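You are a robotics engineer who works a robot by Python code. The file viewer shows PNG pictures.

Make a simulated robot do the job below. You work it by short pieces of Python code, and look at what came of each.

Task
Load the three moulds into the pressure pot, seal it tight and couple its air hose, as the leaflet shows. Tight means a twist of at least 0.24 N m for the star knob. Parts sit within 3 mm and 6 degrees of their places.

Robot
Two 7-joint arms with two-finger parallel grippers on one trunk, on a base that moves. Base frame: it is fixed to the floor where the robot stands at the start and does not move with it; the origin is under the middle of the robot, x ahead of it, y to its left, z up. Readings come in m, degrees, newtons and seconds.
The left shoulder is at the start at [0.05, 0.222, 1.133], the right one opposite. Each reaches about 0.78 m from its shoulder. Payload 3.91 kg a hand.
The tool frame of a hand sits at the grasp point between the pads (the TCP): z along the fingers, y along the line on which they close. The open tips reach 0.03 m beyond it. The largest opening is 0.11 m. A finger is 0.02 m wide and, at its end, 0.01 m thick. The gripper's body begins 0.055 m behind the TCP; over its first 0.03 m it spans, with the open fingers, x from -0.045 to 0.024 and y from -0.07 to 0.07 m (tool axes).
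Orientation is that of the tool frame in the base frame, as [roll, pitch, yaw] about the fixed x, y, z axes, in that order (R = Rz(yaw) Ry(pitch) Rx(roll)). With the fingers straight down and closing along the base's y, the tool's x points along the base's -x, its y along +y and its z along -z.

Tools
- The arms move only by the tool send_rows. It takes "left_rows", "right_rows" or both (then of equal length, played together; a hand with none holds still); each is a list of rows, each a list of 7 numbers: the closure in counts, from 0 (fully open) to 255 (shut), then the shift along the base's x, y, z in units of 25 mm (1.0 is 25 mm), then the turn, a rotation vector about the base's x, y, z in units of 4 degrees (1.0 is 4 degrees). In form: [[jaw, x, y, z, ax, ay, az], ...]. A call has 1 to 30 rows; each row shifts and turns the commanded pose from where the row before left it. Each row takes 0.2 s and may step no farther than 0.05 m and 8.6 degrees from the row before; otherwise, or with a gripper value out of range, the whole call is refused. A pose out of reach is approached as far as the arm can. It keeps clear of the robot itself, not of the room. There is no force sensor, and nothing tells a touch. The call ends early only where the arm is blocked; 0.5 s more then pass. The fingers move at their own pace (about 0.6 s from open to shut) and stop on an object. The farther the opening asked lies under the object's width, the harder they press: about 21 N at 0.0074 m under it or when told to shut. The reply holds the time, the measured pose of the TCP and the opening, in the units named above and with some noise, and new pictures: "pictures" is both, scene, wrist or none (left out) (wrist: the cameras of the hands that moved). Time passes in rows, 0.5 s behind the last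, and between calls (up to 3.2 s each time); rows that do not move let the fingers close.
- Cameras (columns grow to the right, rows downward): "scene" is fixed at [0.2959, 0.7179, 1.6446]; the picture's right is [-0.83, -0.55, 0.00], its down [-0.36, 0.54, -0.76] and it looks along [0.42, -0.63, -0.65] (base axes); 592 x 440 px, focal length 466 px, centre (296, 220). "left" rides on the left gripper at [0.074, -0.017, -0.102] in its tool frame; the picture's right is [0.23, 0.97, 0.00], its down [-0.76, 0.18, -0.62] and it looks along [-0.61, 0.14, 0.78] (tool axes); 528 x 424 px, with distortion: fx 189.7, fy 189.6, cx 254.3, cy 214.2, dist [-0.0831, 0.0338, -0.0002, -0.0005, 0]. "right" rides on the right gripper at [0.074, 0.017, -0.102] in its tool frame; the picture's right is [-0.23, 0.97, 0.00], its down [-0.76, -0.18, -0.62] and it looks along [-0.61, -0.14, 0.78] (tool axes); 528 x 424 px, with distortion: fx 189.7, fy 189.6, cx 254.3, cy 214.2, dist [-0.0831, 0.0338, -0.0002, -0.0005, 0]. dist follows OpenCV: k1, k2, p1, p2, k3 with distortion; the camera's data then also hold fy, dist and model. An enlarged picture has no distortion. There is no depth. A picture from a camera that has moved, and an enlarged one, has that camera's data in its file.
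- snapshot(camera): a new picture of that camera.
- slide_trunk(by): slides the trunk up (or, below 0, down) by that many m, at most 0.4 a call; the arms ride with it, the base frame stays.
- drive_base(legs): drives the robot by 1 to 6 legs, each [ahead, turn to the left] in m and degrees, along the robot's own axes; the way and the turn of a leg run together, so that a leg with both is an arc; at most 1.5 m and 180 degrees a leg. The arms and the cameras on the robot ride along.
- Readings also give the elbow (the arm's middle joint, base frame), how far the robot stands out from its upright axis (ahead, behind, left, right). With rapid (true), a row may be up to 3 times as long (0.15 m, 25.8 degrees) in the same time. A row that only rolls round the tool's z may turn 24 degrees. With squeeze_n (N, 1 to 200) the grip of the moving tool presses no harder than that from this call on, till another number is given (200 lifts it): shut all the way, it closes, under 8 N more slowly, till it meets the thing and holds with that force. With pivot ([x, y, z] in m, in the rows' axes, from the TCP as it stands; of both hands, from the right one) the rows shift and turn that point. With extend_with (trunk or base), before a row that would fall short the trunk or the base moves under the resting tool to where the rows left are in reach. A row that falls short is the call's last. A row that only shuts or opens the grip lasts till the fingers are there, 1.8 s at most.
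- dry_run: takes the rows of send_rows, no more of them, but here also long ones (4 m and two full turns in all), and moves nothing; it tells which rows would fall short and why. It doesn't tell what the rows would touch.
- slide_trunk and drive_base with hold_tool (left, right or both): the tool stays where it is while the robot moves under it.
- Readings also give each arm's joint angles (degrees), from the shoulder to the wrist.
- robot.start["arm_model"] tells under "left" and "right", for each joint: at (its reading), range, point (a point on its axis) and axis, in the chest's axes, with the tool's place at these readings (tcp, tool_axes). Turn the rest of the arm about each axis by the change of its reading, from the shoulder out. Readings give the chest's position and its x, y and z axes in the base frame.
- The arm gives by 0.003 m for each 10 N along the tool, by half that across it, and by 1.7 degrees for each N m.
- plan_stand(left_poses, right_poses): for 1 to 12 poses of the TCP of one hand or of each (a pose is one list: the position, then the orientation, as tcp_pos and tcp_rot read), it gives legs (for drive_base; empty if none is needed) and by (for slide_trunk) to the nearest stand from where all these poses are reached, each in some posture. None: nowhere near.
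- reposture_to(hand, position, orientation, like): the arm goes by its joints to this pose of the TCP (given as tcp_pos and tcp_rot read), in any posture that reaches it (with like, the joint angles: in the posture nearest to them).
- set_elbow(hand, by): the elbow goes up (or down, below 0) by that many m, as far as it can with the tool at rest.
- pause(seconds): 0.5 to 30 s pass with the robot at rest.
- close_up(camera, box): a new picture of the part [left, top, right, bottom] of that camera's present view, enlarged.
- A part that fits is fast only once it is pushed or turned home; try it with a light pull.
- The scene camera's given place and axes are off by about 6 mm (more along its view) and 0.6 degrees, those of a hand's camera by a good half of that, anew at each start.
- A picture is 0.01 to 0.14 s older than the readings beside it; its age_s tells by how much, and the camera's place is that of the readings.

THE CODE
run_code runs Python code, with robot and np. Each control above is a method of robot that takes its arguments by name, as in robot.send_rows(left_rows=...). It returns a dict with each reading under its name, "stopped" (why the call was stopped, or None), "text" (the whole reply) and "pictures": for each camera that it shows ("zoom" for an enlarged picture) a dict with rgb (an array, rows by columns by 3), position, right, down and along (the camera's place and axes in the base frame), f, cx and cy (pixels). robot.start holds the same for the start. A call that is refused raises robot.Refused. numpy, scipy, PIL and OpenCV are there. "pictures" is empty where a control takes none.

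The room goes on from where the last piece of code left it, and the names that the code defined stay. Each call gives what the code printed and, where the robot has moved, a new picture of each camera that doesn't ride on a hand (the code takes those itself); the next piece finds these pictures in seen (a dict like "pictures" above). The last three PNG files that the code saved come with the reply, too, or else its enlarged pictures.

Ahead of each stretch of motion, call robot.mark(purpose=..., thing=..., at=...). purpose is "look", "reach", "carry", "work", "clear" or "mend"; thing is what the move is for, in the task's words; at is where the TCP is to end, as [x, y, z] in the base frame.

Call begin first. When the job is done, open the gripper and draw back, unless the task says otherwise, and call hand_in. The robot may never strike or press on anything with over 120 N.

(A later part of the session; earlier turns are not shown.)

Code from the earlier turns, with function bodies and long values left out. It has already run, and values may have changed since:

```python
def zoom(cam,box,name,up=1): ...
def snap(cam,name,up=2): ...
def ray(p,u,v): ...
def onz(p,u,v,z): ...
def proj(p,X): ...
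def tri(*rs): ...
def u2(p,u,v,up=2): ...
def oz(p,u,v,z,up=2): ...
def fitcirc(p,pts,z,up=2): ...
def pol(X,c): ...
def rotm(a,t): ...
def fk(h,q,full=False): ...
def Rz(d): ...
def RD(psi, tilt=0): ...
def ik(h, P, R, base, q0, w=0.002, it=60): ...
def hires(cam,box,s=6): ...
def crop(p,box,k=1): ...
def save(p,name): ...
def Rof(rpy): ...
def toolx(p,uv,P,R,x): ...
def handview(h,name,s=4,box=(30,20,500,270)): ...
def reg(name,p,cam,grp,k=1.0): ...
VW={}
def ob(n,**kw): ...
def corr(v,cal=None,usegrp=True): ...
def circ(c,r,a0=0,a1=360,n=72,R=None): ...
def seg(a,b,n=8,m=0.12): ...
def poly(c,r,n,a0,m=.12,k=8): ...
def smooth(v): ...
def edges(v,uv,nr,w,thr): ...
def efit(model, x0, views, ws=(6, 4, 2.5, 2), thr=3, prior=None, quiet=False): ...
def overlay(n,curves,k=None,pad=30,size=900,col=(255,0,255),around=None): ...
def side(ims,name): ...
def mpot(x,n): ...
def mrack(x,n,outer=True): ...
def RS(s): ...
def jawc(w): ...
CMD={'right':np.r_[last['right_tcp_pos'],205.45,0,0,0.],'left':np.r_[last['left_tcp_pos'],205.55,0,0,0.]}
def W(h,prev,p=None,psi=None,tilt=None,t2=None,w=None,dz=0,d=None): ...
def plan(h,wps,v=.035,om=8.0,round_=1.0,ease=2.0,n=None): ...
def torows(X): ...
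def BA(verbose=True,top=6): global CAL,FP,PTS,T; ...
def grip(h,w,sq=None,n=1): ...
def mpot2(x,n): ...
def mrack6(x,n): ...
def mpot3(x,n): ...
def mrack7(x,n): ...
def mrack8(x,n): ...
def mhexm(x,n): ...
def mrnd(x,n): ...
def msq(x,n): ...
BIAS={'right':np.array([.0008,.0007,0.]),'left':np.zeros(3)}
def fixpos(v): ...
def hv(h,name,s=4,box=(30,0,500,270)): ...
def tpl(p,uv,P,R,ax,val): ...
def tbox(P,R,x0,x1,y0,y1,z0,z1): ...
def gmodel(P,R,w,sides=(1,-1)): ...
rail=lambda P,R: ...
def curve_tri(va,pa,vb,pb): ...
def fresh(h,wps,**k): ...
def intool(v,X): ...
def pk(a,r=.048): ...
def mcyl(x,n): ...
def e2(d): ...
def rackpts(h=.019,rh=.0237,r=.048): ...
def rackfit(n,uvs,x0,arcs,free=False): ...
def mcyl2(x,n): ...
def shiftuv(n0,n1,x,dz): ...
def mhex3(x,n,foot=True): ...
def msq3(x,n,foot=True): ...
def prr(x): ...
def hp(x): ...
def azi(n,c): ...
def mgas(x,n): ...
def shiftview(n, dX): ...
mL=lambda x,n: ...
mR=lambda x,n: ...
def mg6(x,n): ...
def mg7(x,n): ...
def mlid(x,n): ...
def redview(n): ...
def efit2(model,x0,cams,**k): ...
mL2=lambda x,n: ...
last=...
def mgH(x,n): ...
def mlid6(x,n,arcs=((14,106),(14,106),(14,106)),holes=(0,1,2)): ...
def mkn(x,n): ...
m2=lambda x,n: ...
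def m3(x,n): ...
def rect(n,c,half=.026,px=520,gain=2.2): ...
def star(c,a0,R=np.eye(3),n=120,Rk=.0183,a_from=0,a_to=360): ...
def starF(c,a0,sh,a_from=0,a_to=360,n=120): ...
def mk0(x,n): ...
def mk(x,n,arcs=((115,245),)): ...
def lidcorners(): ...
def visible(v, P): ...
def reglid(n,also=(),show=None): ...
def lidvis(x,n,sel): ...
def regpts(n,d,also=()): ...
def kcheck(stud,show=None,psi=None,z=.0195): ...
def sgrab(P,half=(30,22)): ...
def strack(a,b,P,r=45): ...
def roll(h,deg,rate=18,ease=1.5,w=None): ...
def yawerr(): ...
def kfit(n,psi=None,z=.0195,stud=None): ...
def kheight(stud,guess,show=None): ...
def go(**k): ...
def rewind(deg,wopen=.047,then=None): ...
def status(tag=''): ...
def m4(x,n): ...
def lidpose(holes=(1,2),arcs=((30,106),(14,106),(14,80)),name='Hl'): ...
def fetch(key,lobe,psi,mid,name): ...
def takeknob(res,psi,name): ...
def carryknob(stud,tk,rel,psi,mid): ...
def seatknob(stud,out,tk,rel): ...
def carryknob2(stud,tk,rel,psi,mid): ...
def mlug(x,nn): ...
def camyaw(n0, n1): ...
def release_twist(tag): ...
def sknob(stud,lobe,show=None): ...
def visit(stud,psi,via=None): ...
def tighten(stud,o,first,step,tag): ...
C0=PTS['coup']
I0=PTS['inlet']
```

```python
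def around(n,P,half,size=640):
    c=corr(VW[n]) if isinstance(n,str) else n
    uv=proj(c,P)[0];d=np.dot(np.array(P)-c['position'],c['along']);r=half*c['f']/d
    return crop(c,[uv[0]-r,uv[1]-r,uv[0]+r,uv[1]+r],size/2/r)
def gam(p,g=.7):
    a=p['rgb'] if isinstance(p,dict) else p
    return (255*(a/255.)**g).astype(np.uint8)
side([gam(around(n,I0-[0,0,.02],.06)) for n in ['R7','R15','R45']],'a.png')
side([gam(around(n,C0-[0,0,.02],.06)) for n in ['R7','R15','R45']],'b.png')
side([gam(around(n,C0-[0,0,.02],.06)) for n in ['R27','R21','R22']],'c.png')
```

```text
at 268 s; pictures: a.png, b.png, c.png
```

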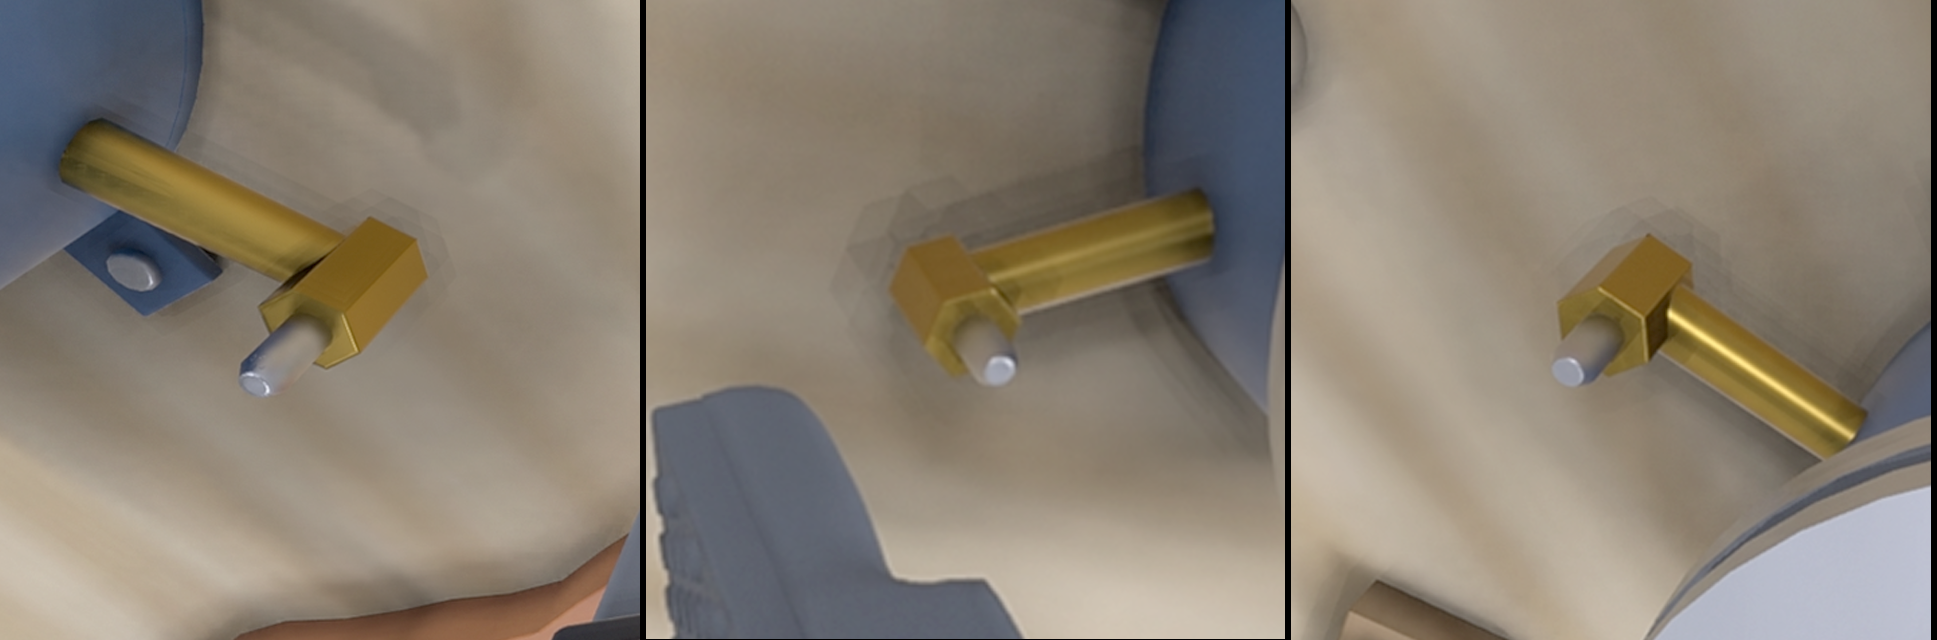

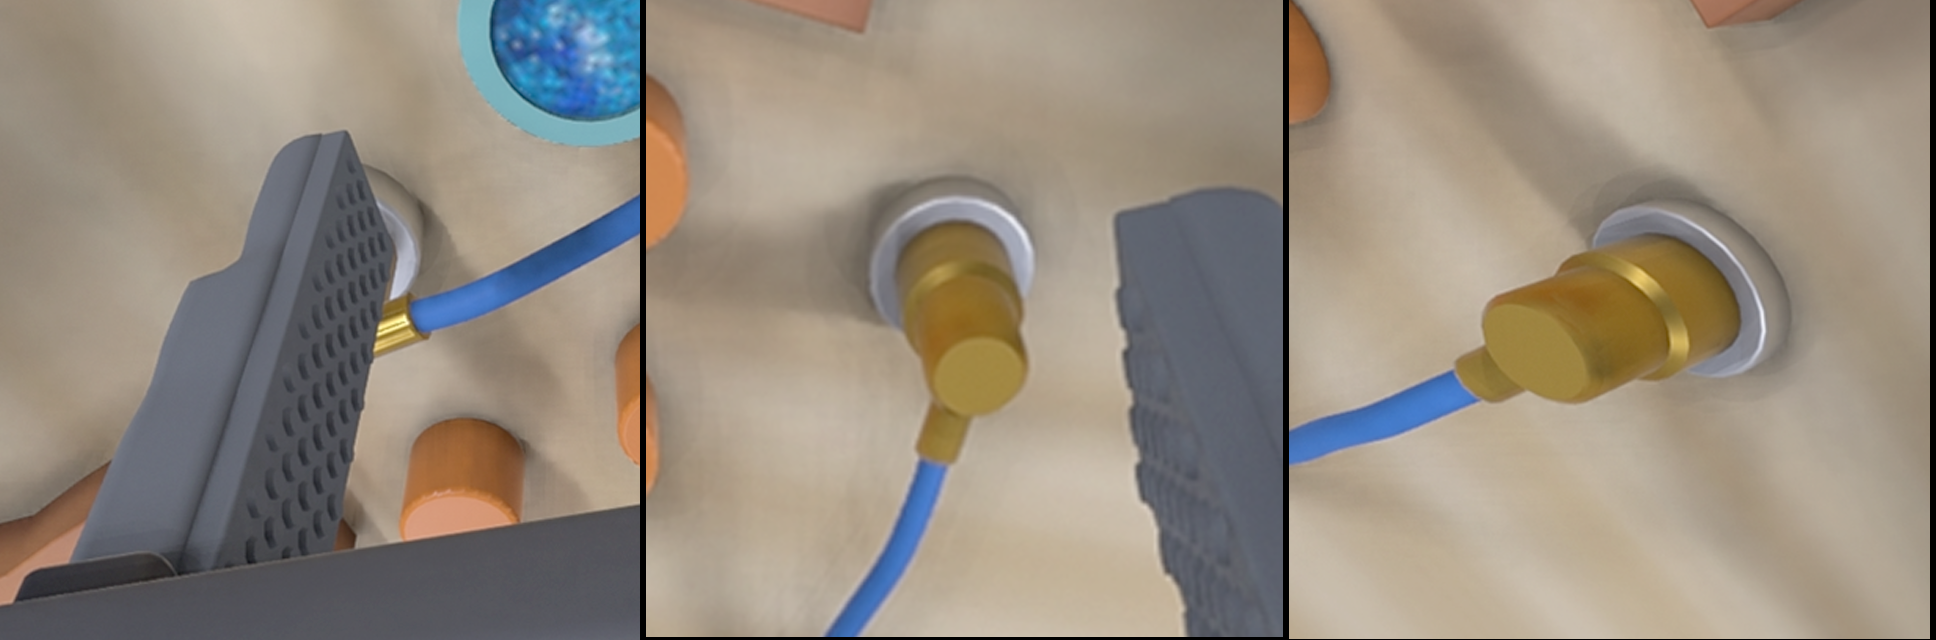

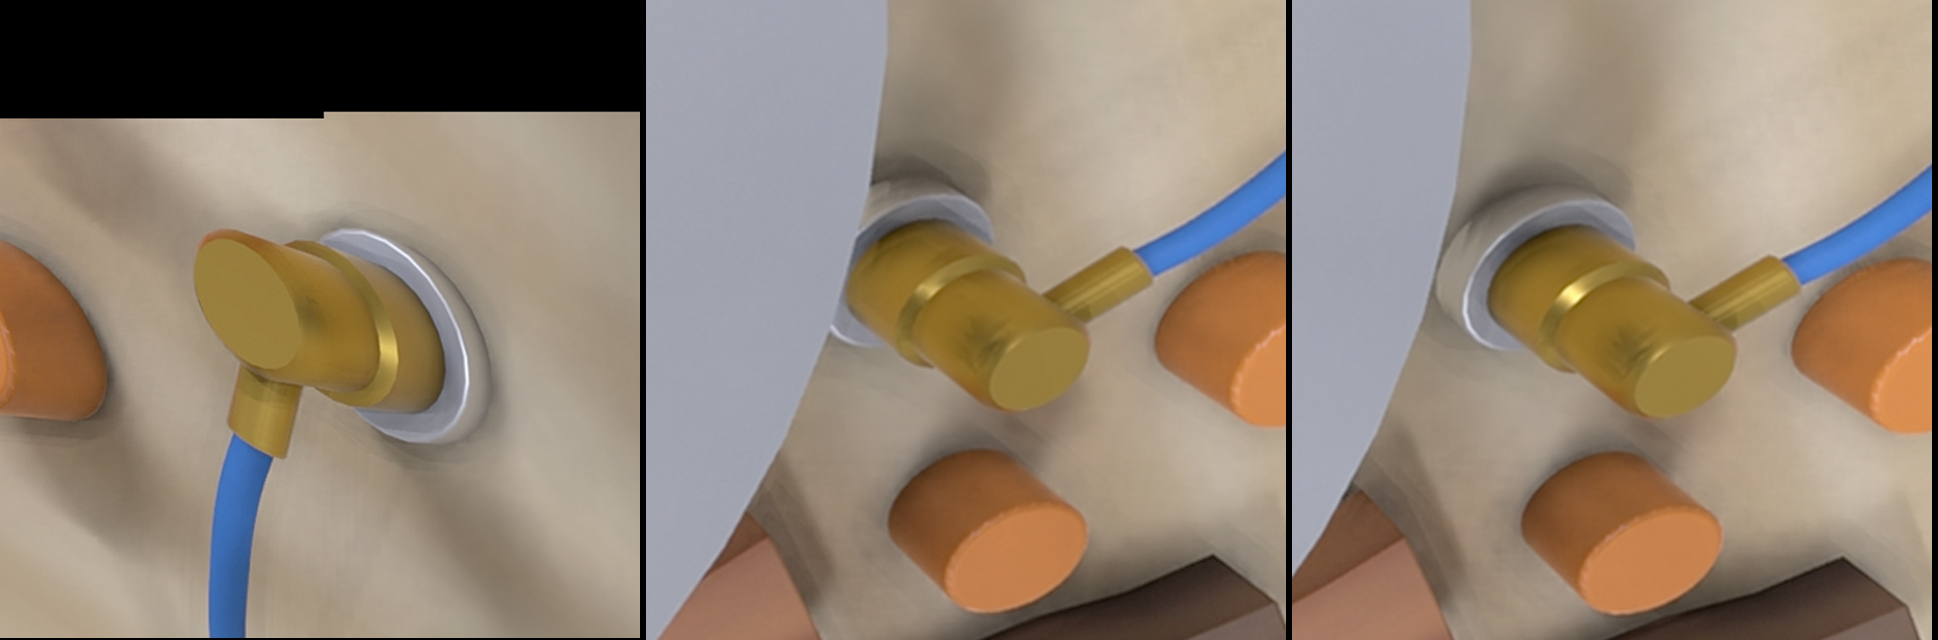

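```python
from scipy.optimize import least_squares
A7=around('R7',I0-[0,0,.02],.06);A15=around('R15',I0-[0,0,.02],.06);A45=around('R45',I0-[0,0,.02],.06)
for n,a,uv in (('7',A7,(256,382)),('15',A15,(998-646,369)),('45',A45,(1569-1292,372))):
    print(n,np.round(onz(a,*uv,.8645),4))
print(tri(ray(A7,256,382),ray(A15,998-646,369),ray(A45,1569-1292,372)))
# hex in R7: vertical edges
def vedge(a,top,bot,axis,r):
    pass
def hexm(x):
    a=np.radians(x[5]+60*np.arange(6))
    T=np.stack([x[0]+x[4]*np.cos(a),x[1]+x[4]*np.sin(a),0*a+x[2]],1);B=T.copy();B[:,2]=x[3]
    return T,B
obsT={0:[(260,306),(346,312),(359,351),(327,368)],1:[(1559-1292,302),(1599-1292,286),(1641-1292,320),(1648-1292,361),(1607-1292,375)]}
obsB={0:[(371,216),(416,238),(427,275)],1:[(1649-1292,234),(1691-1292,263)]}
cams=[A7,A45];tips=[(256,382),(1569-1292,372)]
def f(x):
    T,B=hexm(x);o=[]
    for i,c in enumerate(cams):
        sh=np.zeros(2) if i==0 else x[7:9]
        for P,ob_ in ((T,obsT[i]),(B,obsB[i])):
            uv=proj(c,P)+sh
            for q in ob_:
                d=uv-np.array(q);o.append(d[np.argmin((d**2).sum(1))])
        o.append(proj(c,np.array([x[0],x[1],x[6]]))[0]+sh-tips[i])
    return np.r_[np.concatenate(o),x[7:9]/4]
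best=None
for a0 in (0,20,40):
    r=least_squares(f,[I0[0],I0[1],.848,.826,.01,a0,.8645,0,0],x_scale=[1e-3]*5+[5,1e-3,1,1])
    if best is None or r.cost<best.cost:best=r
print(np.round(best.x,4),np.round(best.fun,1))
```

```text
7 [ 0.8219 -0.0213  0.8645]
15 [ 0.8223 -0.0214  0.8645]
45 [ 0.8226 -0.0213  0.8645]
(array([ 0.8223, -0.0214,  0.8648]), [0.00012434755034564977, 0.0001637384937240398, 9.489262671228101e-05])
[ 0.8223 -0.0214  0.8481  0.8207  0.0087 52.2877  0.8648 -1.0496 -0.2335] [-0.6 -0.5 -0.9 -0.2  1.  -0.1 -0.8 -1.3  0.3  0.3 -0.   0.5  0.6  0.5
  0.7  0.7 -0.9  0.8 -0.4  1.9  2.3 -2.1 -1.2  0.2  0.4  0.1  1.1  0.3
 -0.3 -0.3 -0.8 -0.8 -0.3 -0.1]
at 268 s; pictures: none, as the robot has not moved
```

```python
INL=np.array([.8223,-.0214,.8648]);HEXZ=.8481
def sil(c,ctr,r,z0,z1,n=10):
    d=np.array(ctr[:2])-c['position'][:2];L=np.linalg.norm(d);a=np.arctan2(d[1],d[0]);b=np.pi/2+np.arcsin(r/L)
    return [np.stack([np.full(n,ctr[0]+r*np.cos(a+s*b)),np.full(n,ctr[1]+r*np.sin(a+s*b)),np.linspace(z0,z1,n)],1) for s in(1,-1)]
def nearaz(c,ctr):
    d=c['position'][:2]-np.array(ctr[:2]);return np.degrees(np.arctan2(d[1],d[0]))
CV=['R15','R45','R27','R22','Zcoup']
CC={n:corr(VW[n]) for n in CV}
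# x: cx,cy,ztop,rtop,rbody,zsh(outer),rsl,zbot,rbase ; per-view xy shifts
def cmod(x,n,sh=(0,0)):
    c=CC[n];ctr=np.array(x[:2])+sh;az=nearaz(c,ctr)
    o=[circ([*ctr,x[2]],x[3],n=40)]+sil(c,ctr,x[4],x[5]+.006,x[2]-.004)+sil(c,ctr,x[6],x[7]+.002,x[5]-.001)+[circ([*ctr,x[5]],x[6],az-70,az+70,20)]
    if n!='Zcoup': o+=[circ([*ctr,x[7]],x[6],az-70,az+70,20),circ([*ctr,x[7]],x[8],az-70,az+70,20)]
    return o
x0=np.array([.8747,-.0962,.851,.008,.0097,.825,.0118,.807,.017])
ims=[overlay(n,cmod(x0,n),size=600) for n in CV]
side([gam(i) for i in ims[:3]],'a.png');side([gam(i) for i in ims[3:]],'b.png')
```

```text
at 268 s; pictures: a.png, b.png
```

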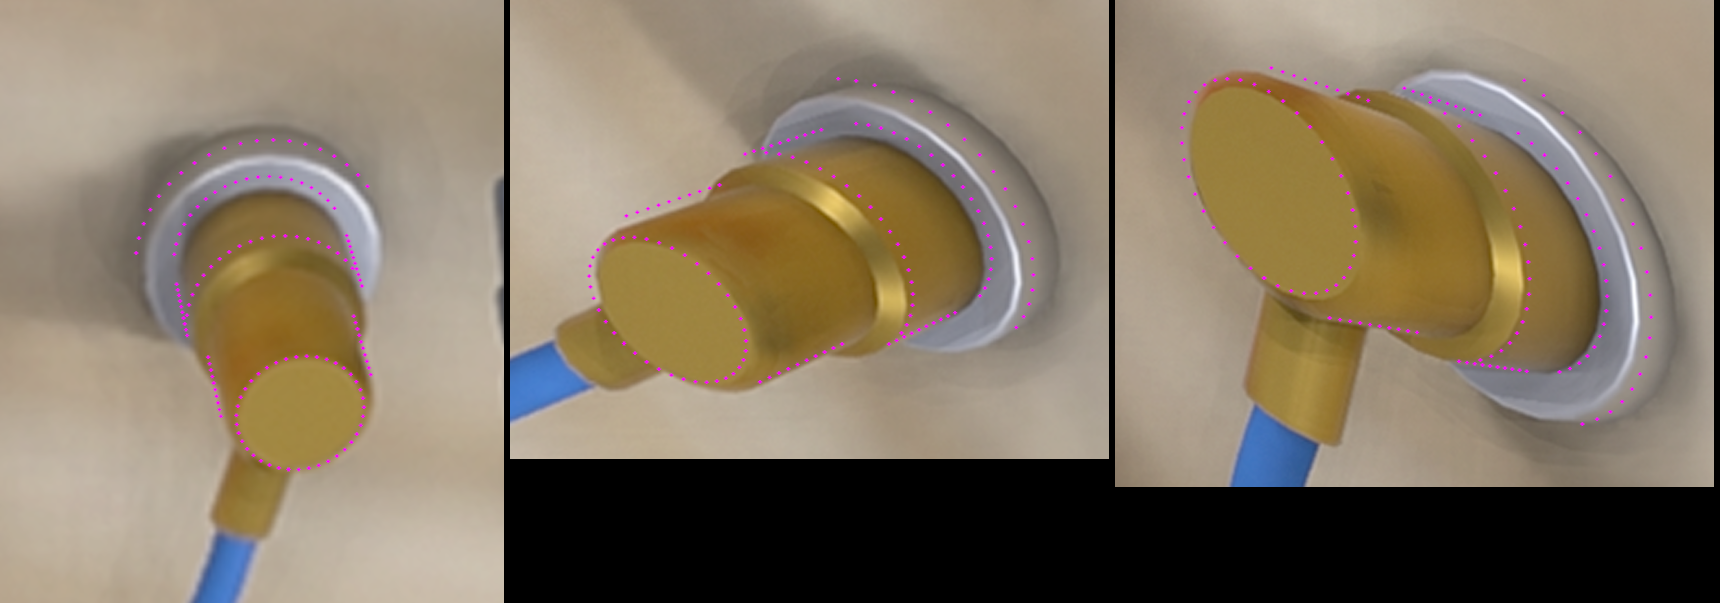

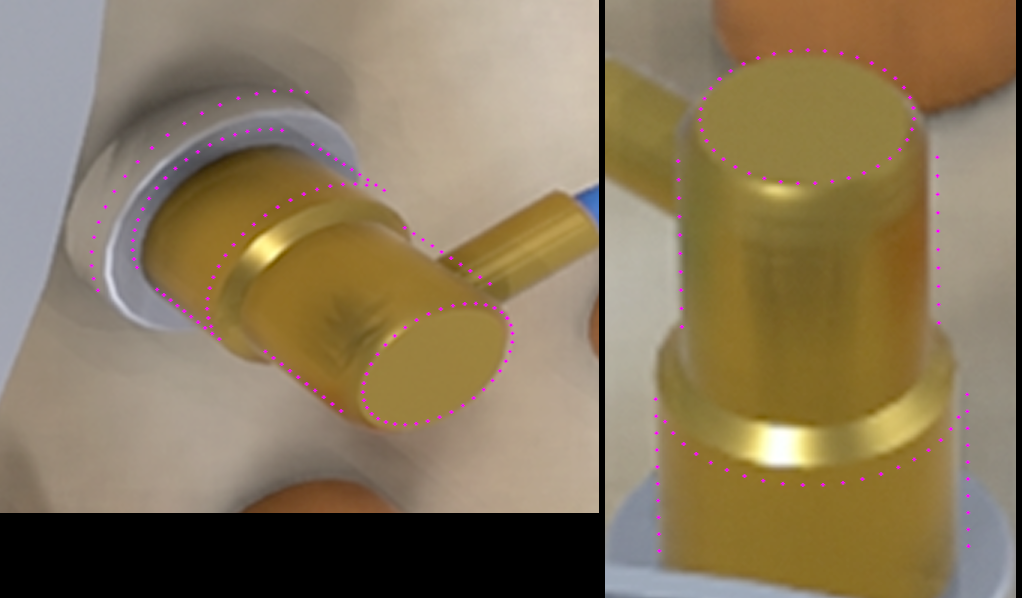

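```python
def m2(x,n):
    i=CV.index(n);return cmod(x,n,x[9+2*i:11+2*i])
x1=np.r_[[.8749,-.0961,.851,.0075,.009,.826,.011,.807,.0155],np.zeros(10)]
xc=efit(m2,x1,CV,ws=(5,3,2,1.5),prior=lambda x:x[9:]*1500)
ims=[overlay(n,m2(xc,n),size=600) for n in CV]
side([gam(i) for i in ims[:3]],'a.png');side([gam(i) for i in ims[3:]],'b.png')
B15=around('R15',C0-[0,0,.02],.06);B45=around('R45',C0-[0,0,.02],.06);B27=around('R27',C0-[0,0,.02],.06);B22=around('R22',C0-[0,0,.02],.06);B7=around('R7',C0-[0,0,.02],.06)
X,e=tri(ray(B15,936-646,457),ray(B27,258,438),ray(B22,1788-1292,271),ray(B7,421,316),ray(B45,1474-1292,381));print(X,e)
d=X[:2]-xc[:2];print(np.linalg.norm(d),np.degrees(np.arctan2(d[1],d[0])))
```

```text
fit [ 0.8743 -0.0955  0.8514  0.0079  0.0094  0.8273  0.0113  0.8094  0.0158
  0.0002 -0.0007 -0.0002  0.      0.0005  0.0002 -0.0004 -0.0006  0.
  0.0004] med 0.24 n 625
[ 0.8969 -0.0986  0.8413] [0.0004657099714134421, 0.000933231237508392, 0.0005663027197537316, 0.0004375299729185239, 0.0005715552832602906]
0.022848335213013556 -7.93480229318172
at 268 s; pictures: a.png, b.png
```

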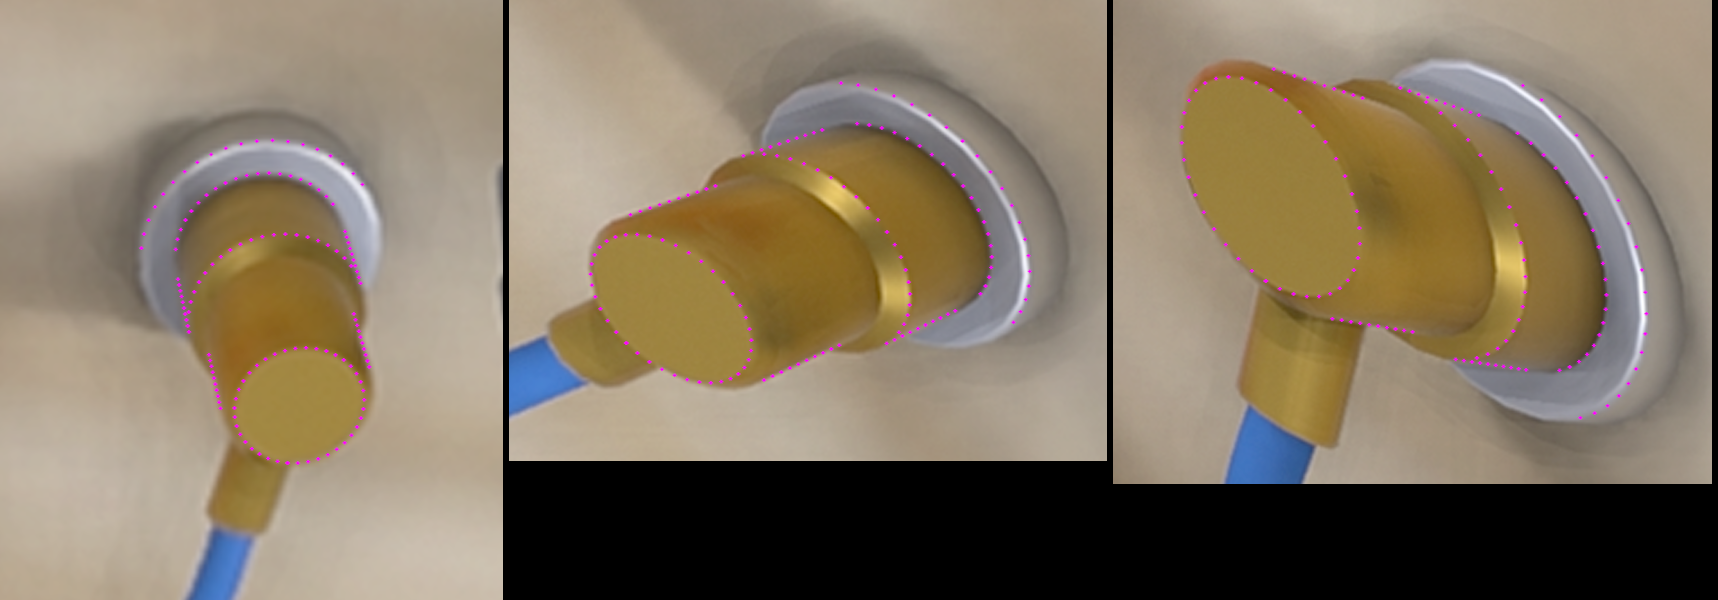

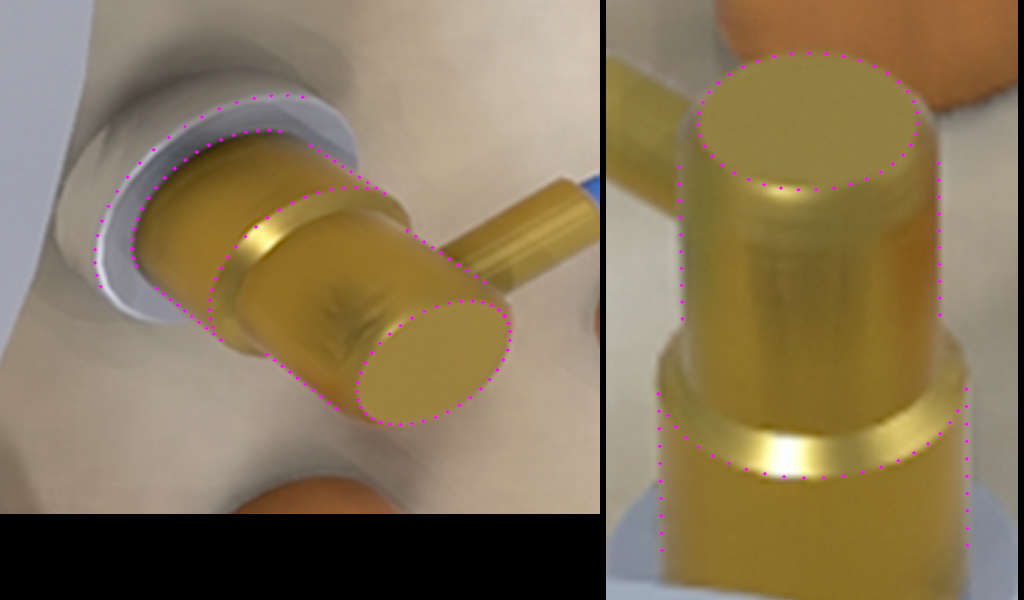

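```python
CP=xc[:3].copy();PSI=-24.
robot.mark(purpose='clear',thing='star knob',at=[.8864,.0873,.992])
grip('right',.05,sq=200)
X=plan('right',[dict(dz=.028,v=.02),dict(p=[.880,.02,.995],psi=0,w=.044),dict(p=[CP[0],CP[1]+.01,.955],psi=PSI,w=.04),dict(p=[CP[0],CP[1],.898],v=.025)],round_=.8)
print(np.round(X,3))
go(right=X,dry=True)
```

```text
right t 268.7 cmd [  0.8864   0.0873   0.9668  14.7      0.       0.     139.3013] err mm [-1.3  0.6 -0.3] deg [-0.1  -0.03  0.8 ] w 0.0501 q [91.1, 2.8, -103.2, 49.4, -80.7, 80.9, 42.1] elb [0.7179, -0.1425, 1.1993] chest 1.1985
[[  0.886   0.087   0.967  14.7     0.      0.    139.301]
 [  0.886   0.087   0.972  14.691   0.      0.    139.31 ]
 [  0.886   0.086   0.985  14.308   0.      0.    139.672]
 [  0.884   0.066   0.994  10.14    0.      0.    143.606]
 [  0.881   0.033   0.994   2.856   0.      0.    150.239]
 [  0.879   0.      0.987  -4.547   0.      0.    154.841]
 [  0.877  -0.032   0.975 -11.884   0.      0.    157.768]
 [  0.875  -0.064   0.963 -19.068   0.      0.    160.539]
 [  0.874  -0.085   0.946 -23.502   0.      0.    162.249]
 [  0.874  -0.091   0.922 -23.997   0.      0.    162.44 ]
 [  0.874  -0.094   0.904 -24.      0.      0.    162.441]
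 [  0.874  -0.095   0.898 -24.      0.      0.    162.441]]
11 rows; every row is in reach
at 269 s; pictures: scene
```

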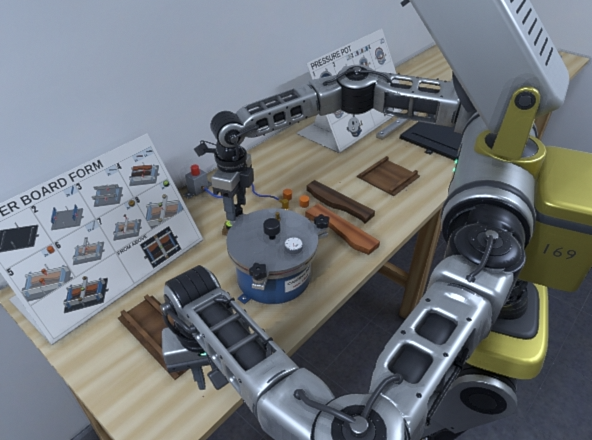

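```python
robot.mark(purpose='reach',thing='air hose coupler',at=[float(CP[0]),float(CP[1]),.862])
go(right=X)
v=hv('right','R47');save(gam(v),'a.png')
CV0=CV;CC['R47']=corr(VW['R47'])
save(gam(overlay('R47',cmod(xc[:9],'R47'),size=700,pad=80)),'b.png')
```

```text
right t 271.5 cmd [  0.8743  -0.0955   0.898  -24.       0.       0.     162.441 ] err mm [-1.9 -0.2 -2.2] deg [0.17 0.14 0.5 ] w 0.0411 q [89.9, 35.2, -110.9, 79.8, -86.0, 69.3, 79.2] elb [0.7045, -0.3109, 1.1884] chest 1.195
at 271 s; pictures: scene, a.png, b.png
```

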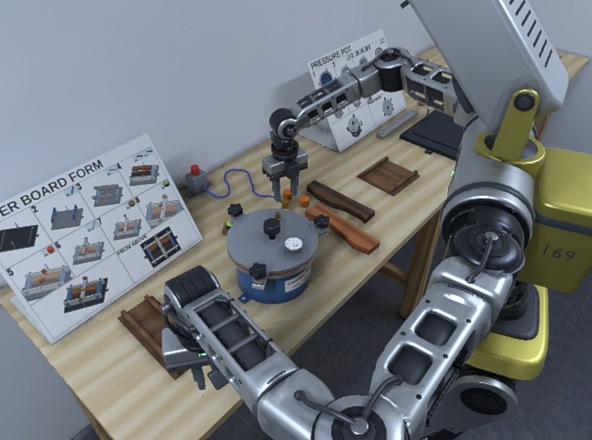

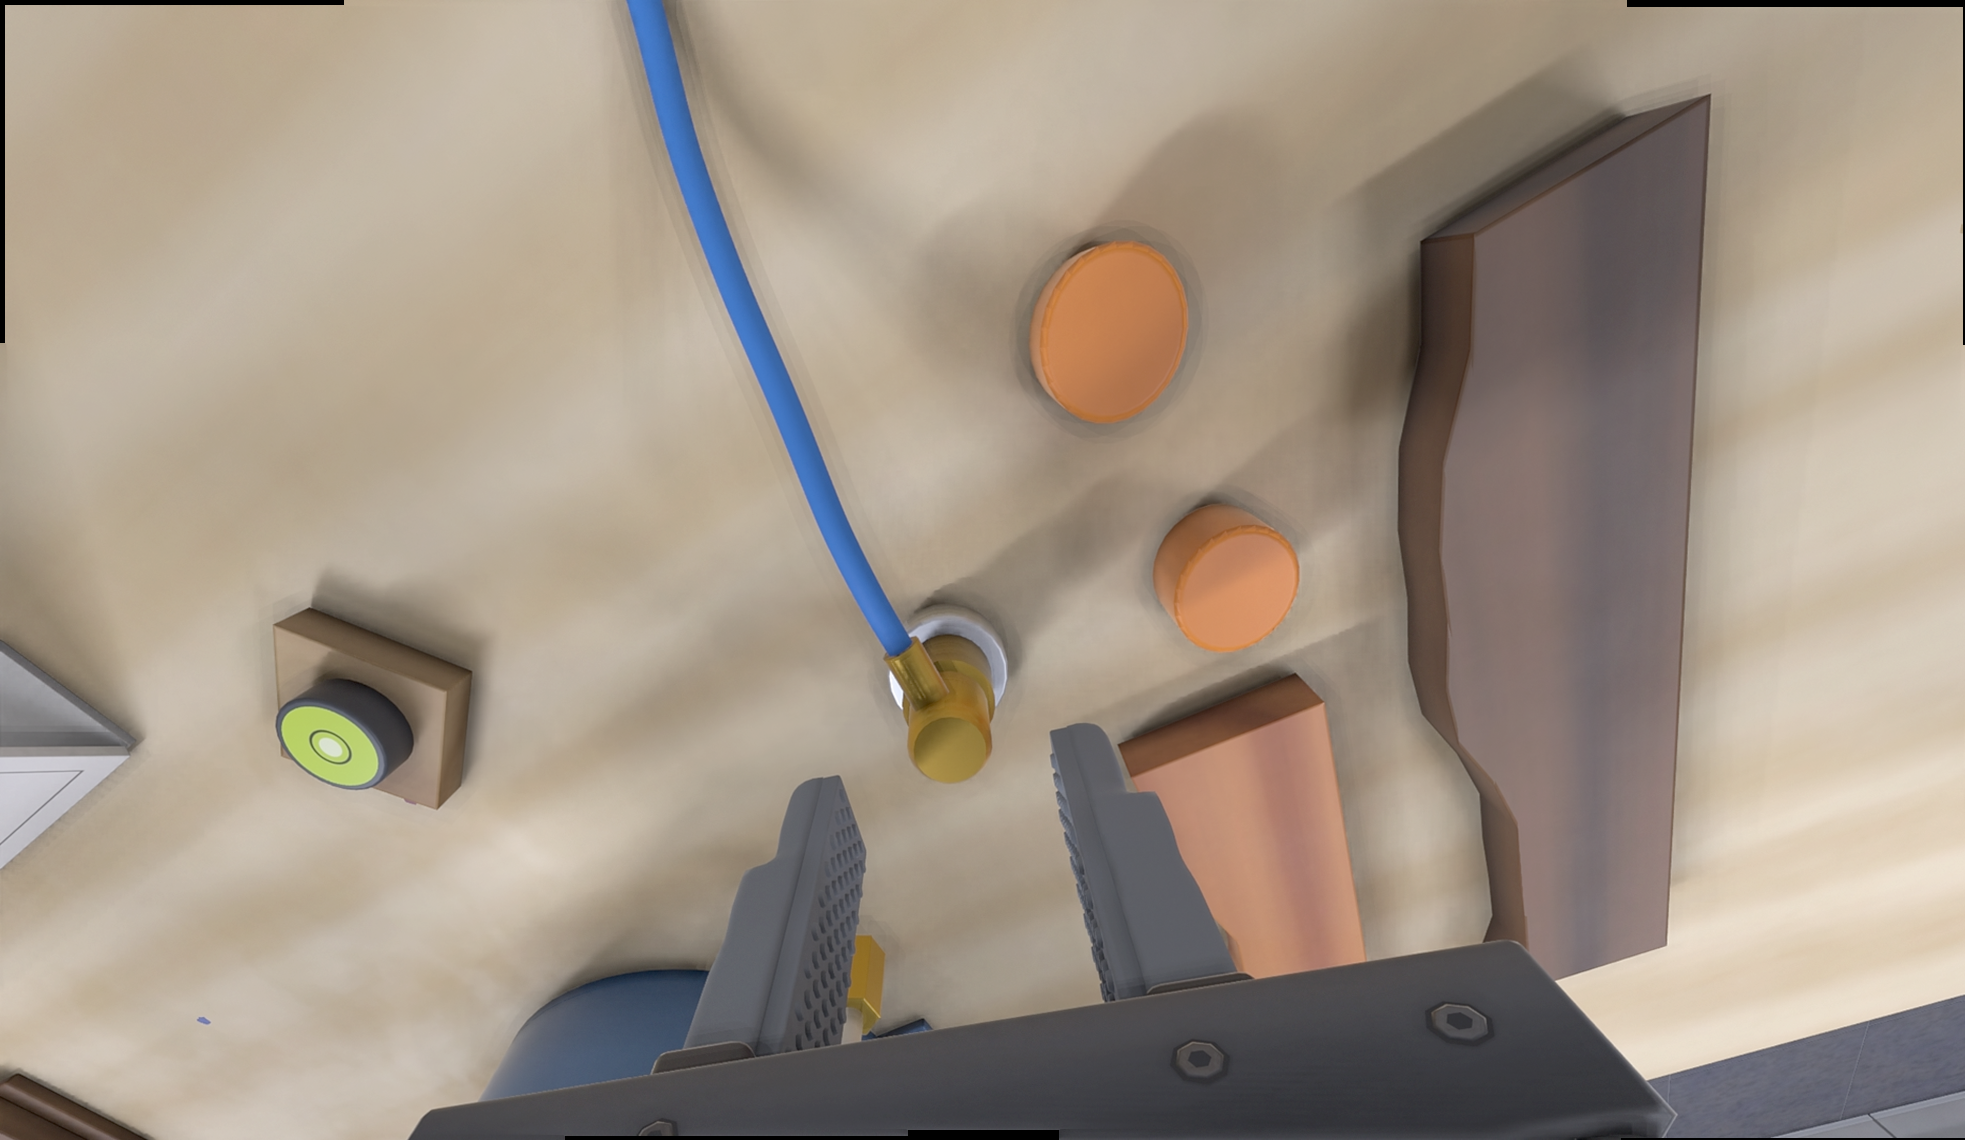

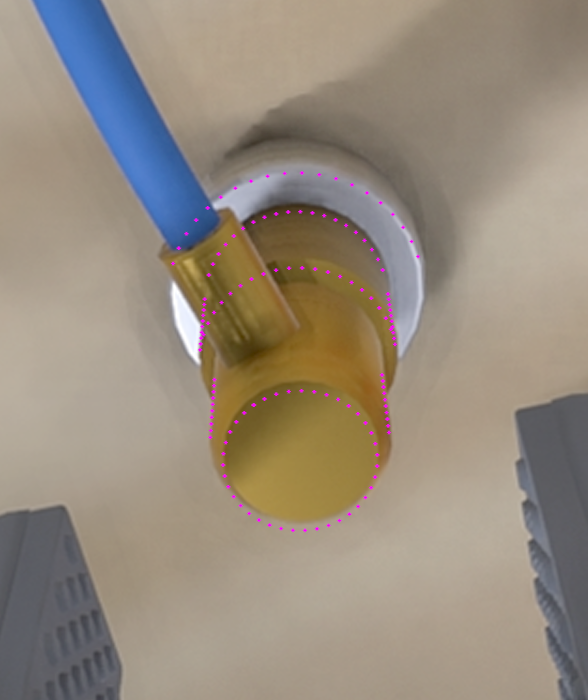

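```python
def cfit(n,x0,freez=False,base=True):
    CC[n]=corr(VW[n])
    def m(x,nn):
        y=xc[:9].copy();y[:2]=x[:2];dz=x[2]-xc[2];y[[2,5,7]]+=dz
        o=cmod(y,nn);c=CC[nn];az=nearaz(c,y[:2])
        o=o[:5]+[circ([*y[:2],y[5]],y[6],az-75,az-5,14),circ([*y[:2],y[7]],y[6],az-75,az,14)]+([circ([*y[:2],y[7]],y[8],az-75,az+20,20)] if base else [])
        return o
    x=efit(m,x0,[n],ws=(8,4,2,1.5),prior=lambda x:(x[2]-x0[2])*(300 if freez else 30000))
    return x,m
x,m=cfit('R47',CP);print(intool(VW['R47'],x))
x2,m=cfit('R47',CP,True);print(intool(VW['R47'],x2))
print(VW['R47']['P'],CMD['right'][:3],BIAS['right'],last['right_tcp_pos'] if 'right_tcp_pos' in last else list(last.keys()))
save(gam(overlay('R47',m(x,'R47'),size=700,pad=80)),'b.png')
zoom('scene',[335,105,409,160],'leafA.png',1.5);
```

```text
fit [ 0.8751 -0.0962  0.8514] med 0.26 n 119
[0.0024 0.     0.0458]
fit [ 0.8754 -0.0963  0.8521] med 0.24 n 118
[0.0027 0.0001 0.0451]
[ 0.873  -0.0953  0.8972] [ 0.8743 -0.0955  0.898 ] [-0.0004  0.0008  0.0008] [0.8724, -0.0957, 0.8958]
at 271 s; pictures: b.png, leafA.png
```

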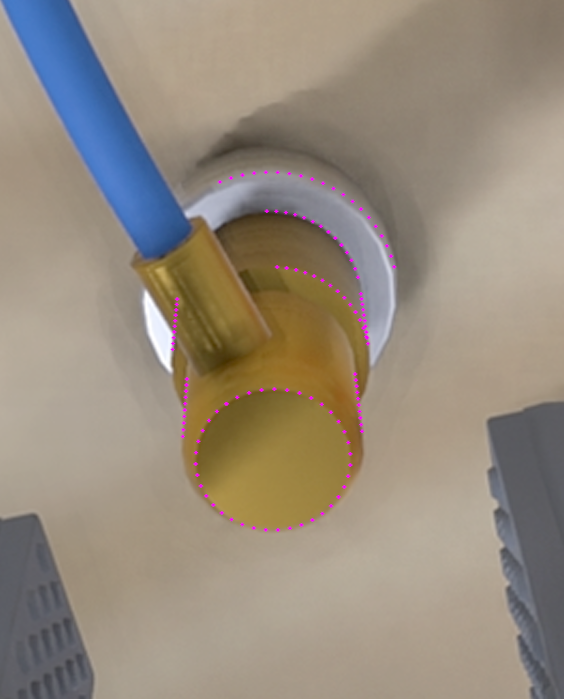

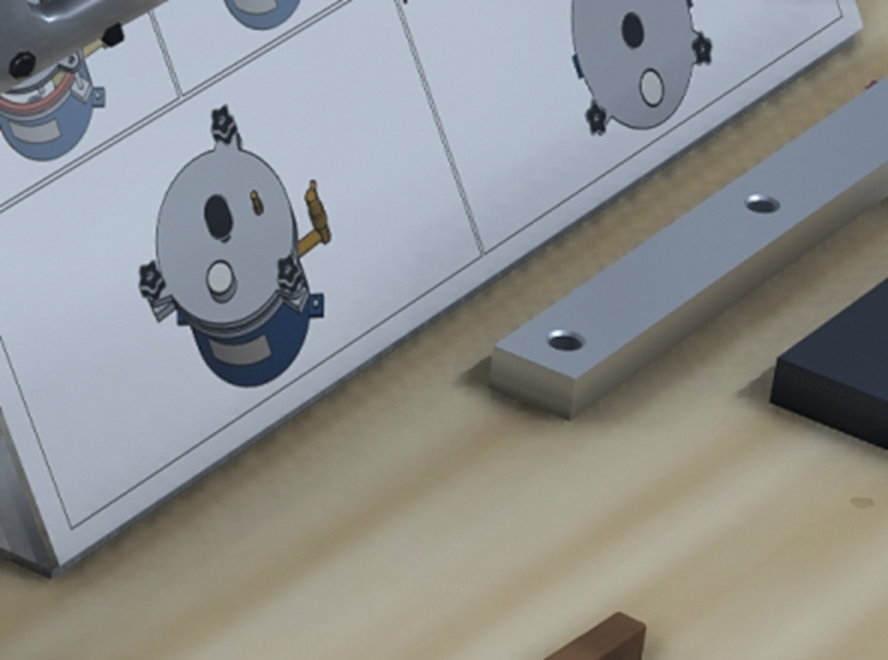

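```python
zoom('scene',[360,80,420,125],'leafA.png',2);zoom('scene',[305,28,405,103],'leafB.png',2);
```

```text
at 271 s; pictures: leafA.png, leafB.png
```

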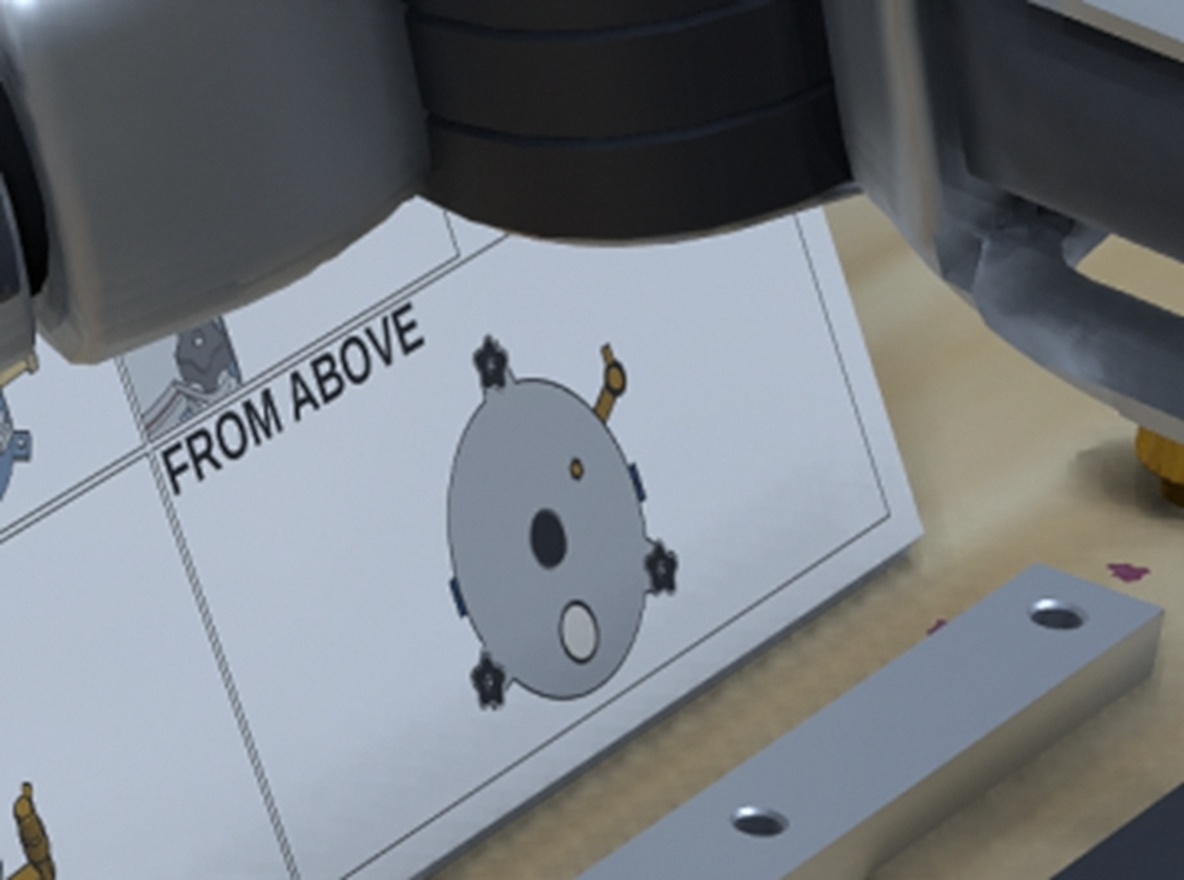

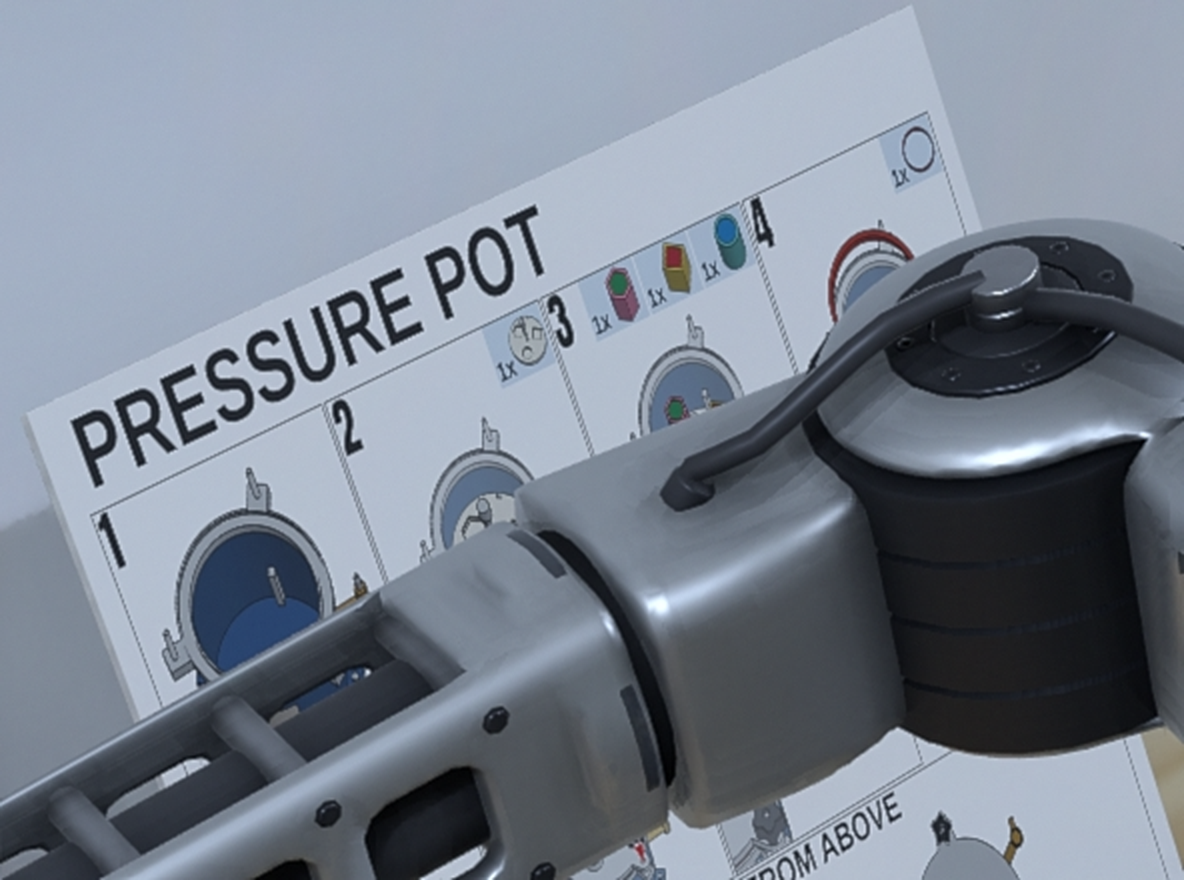

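```python
tx=np.array([np.cos(np.radians(PSI)),np.sin(np.radians(PSI)),0])
p=CMD['right'][:3]+tx*.0018+[0,0,-.0355]
X=plan('right',[dict(p=p+[0,0,.02],v=.015),dict(p=p,w=.032,v=.012)],round_=.5)
go(right=X)
v=hv('right','R48',s=6,box=(190,110,330,260));x,m=cfit('R48',x);print(intool(v,x))
save(gam(overlay('R48',m(x,'R48'),size=900,pad=200)),'b.png')
```

```text
right t 273.1 cmd [  0.876   -0.0962   0.8625 -24.       0.       0.     180.9528] err mm [-1.5  0.4 -1.1] deg [-0.18  0.08  0.4 ] w 0.0319 q [85.8, 33.2, -111.6, 76.1, -87.7, 66.1, 78.5] elb [0.7047, -0.2994, 1.169] chest 1.195
fit [ 0.8749 -0.0965  0.8514] med 0.2 n 113
[0.0005 0.001  0.011 ]
at 273 s; pictures: scene, b.png
```

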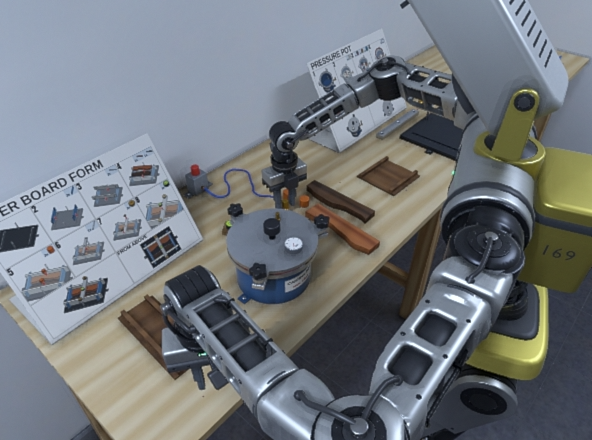

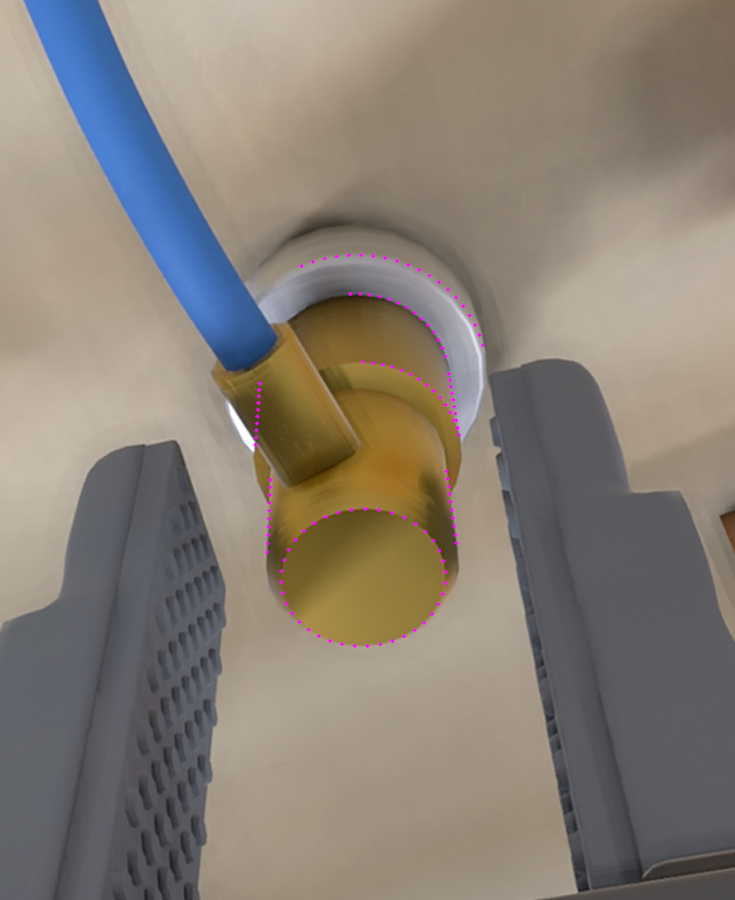

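```python
ty=np.array([np.cos(np.radians(PSI-90)),np.sin(np.radians(PSI-90)),0])
a=CMD['right'].copy();b=W('right',a,d=ty*.0008,w=.024);c=b.copy();c[6]=255
go(right=np.array([a,b,c]),sq=200)
v=hv('right','R49',s=6,box=(190,110,330,260));x,m=cfit('R49',x);HOLD0=intool(v,x);print(HOLD0)
if .013<last['right_grip_width']<.0215:
    robot.mark(purpose='carry',thing='air hose coupler',at=[float(INL[0]),float(INL[1]),.902])
    go(right=plan('right',[dict(dz=.03,v=.007)]))
    v=hv('right','R50',s=6,box=(190,110,330,260));x5,m=cfit('R50',x+[0,0,.03],base=False);print(intool(v,x5))
    side([gam(VW['R49']),gam(VW['R50'])],'b.png')
```

```text
right t 273.9 cmd [  0.8756  -0.0969   0.8625 -24.       0.       0.     255.    ] err mm [1.3 0.3 1.1] deg [-0.09  0.04  0.4 ] w 0.0177 q [85.8, 33.3, -111.6, 76.0, -87.6, 66.1, 78.3] elb [0.71, -0.2975, 1.1709] chest 1.195
fit [ 0.8756 -0.096   0.8514] med 0.31 n 90
[-0.0003 -0.      0.0118]
right t 275.7 cmd [  0.8756  -0.0969   0.8925 -24.       0.       0.     255.    ] err mm [-0.5  0.9 -0.4] deg [-0.09  0.04  0.5 ] w 0.0177 q [89.1, 34.8, -110.5, 78.8, -86.6, 69.4, 78.9] elb [0.7064, -0.3039, 1.1832] chest 1.195
fit [ 0.8755 -0.0963  0.8814] med 0.42 n 72
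[0.0004 0.0001 0.0111]
at 276 s; pictures: scene, b.png
```

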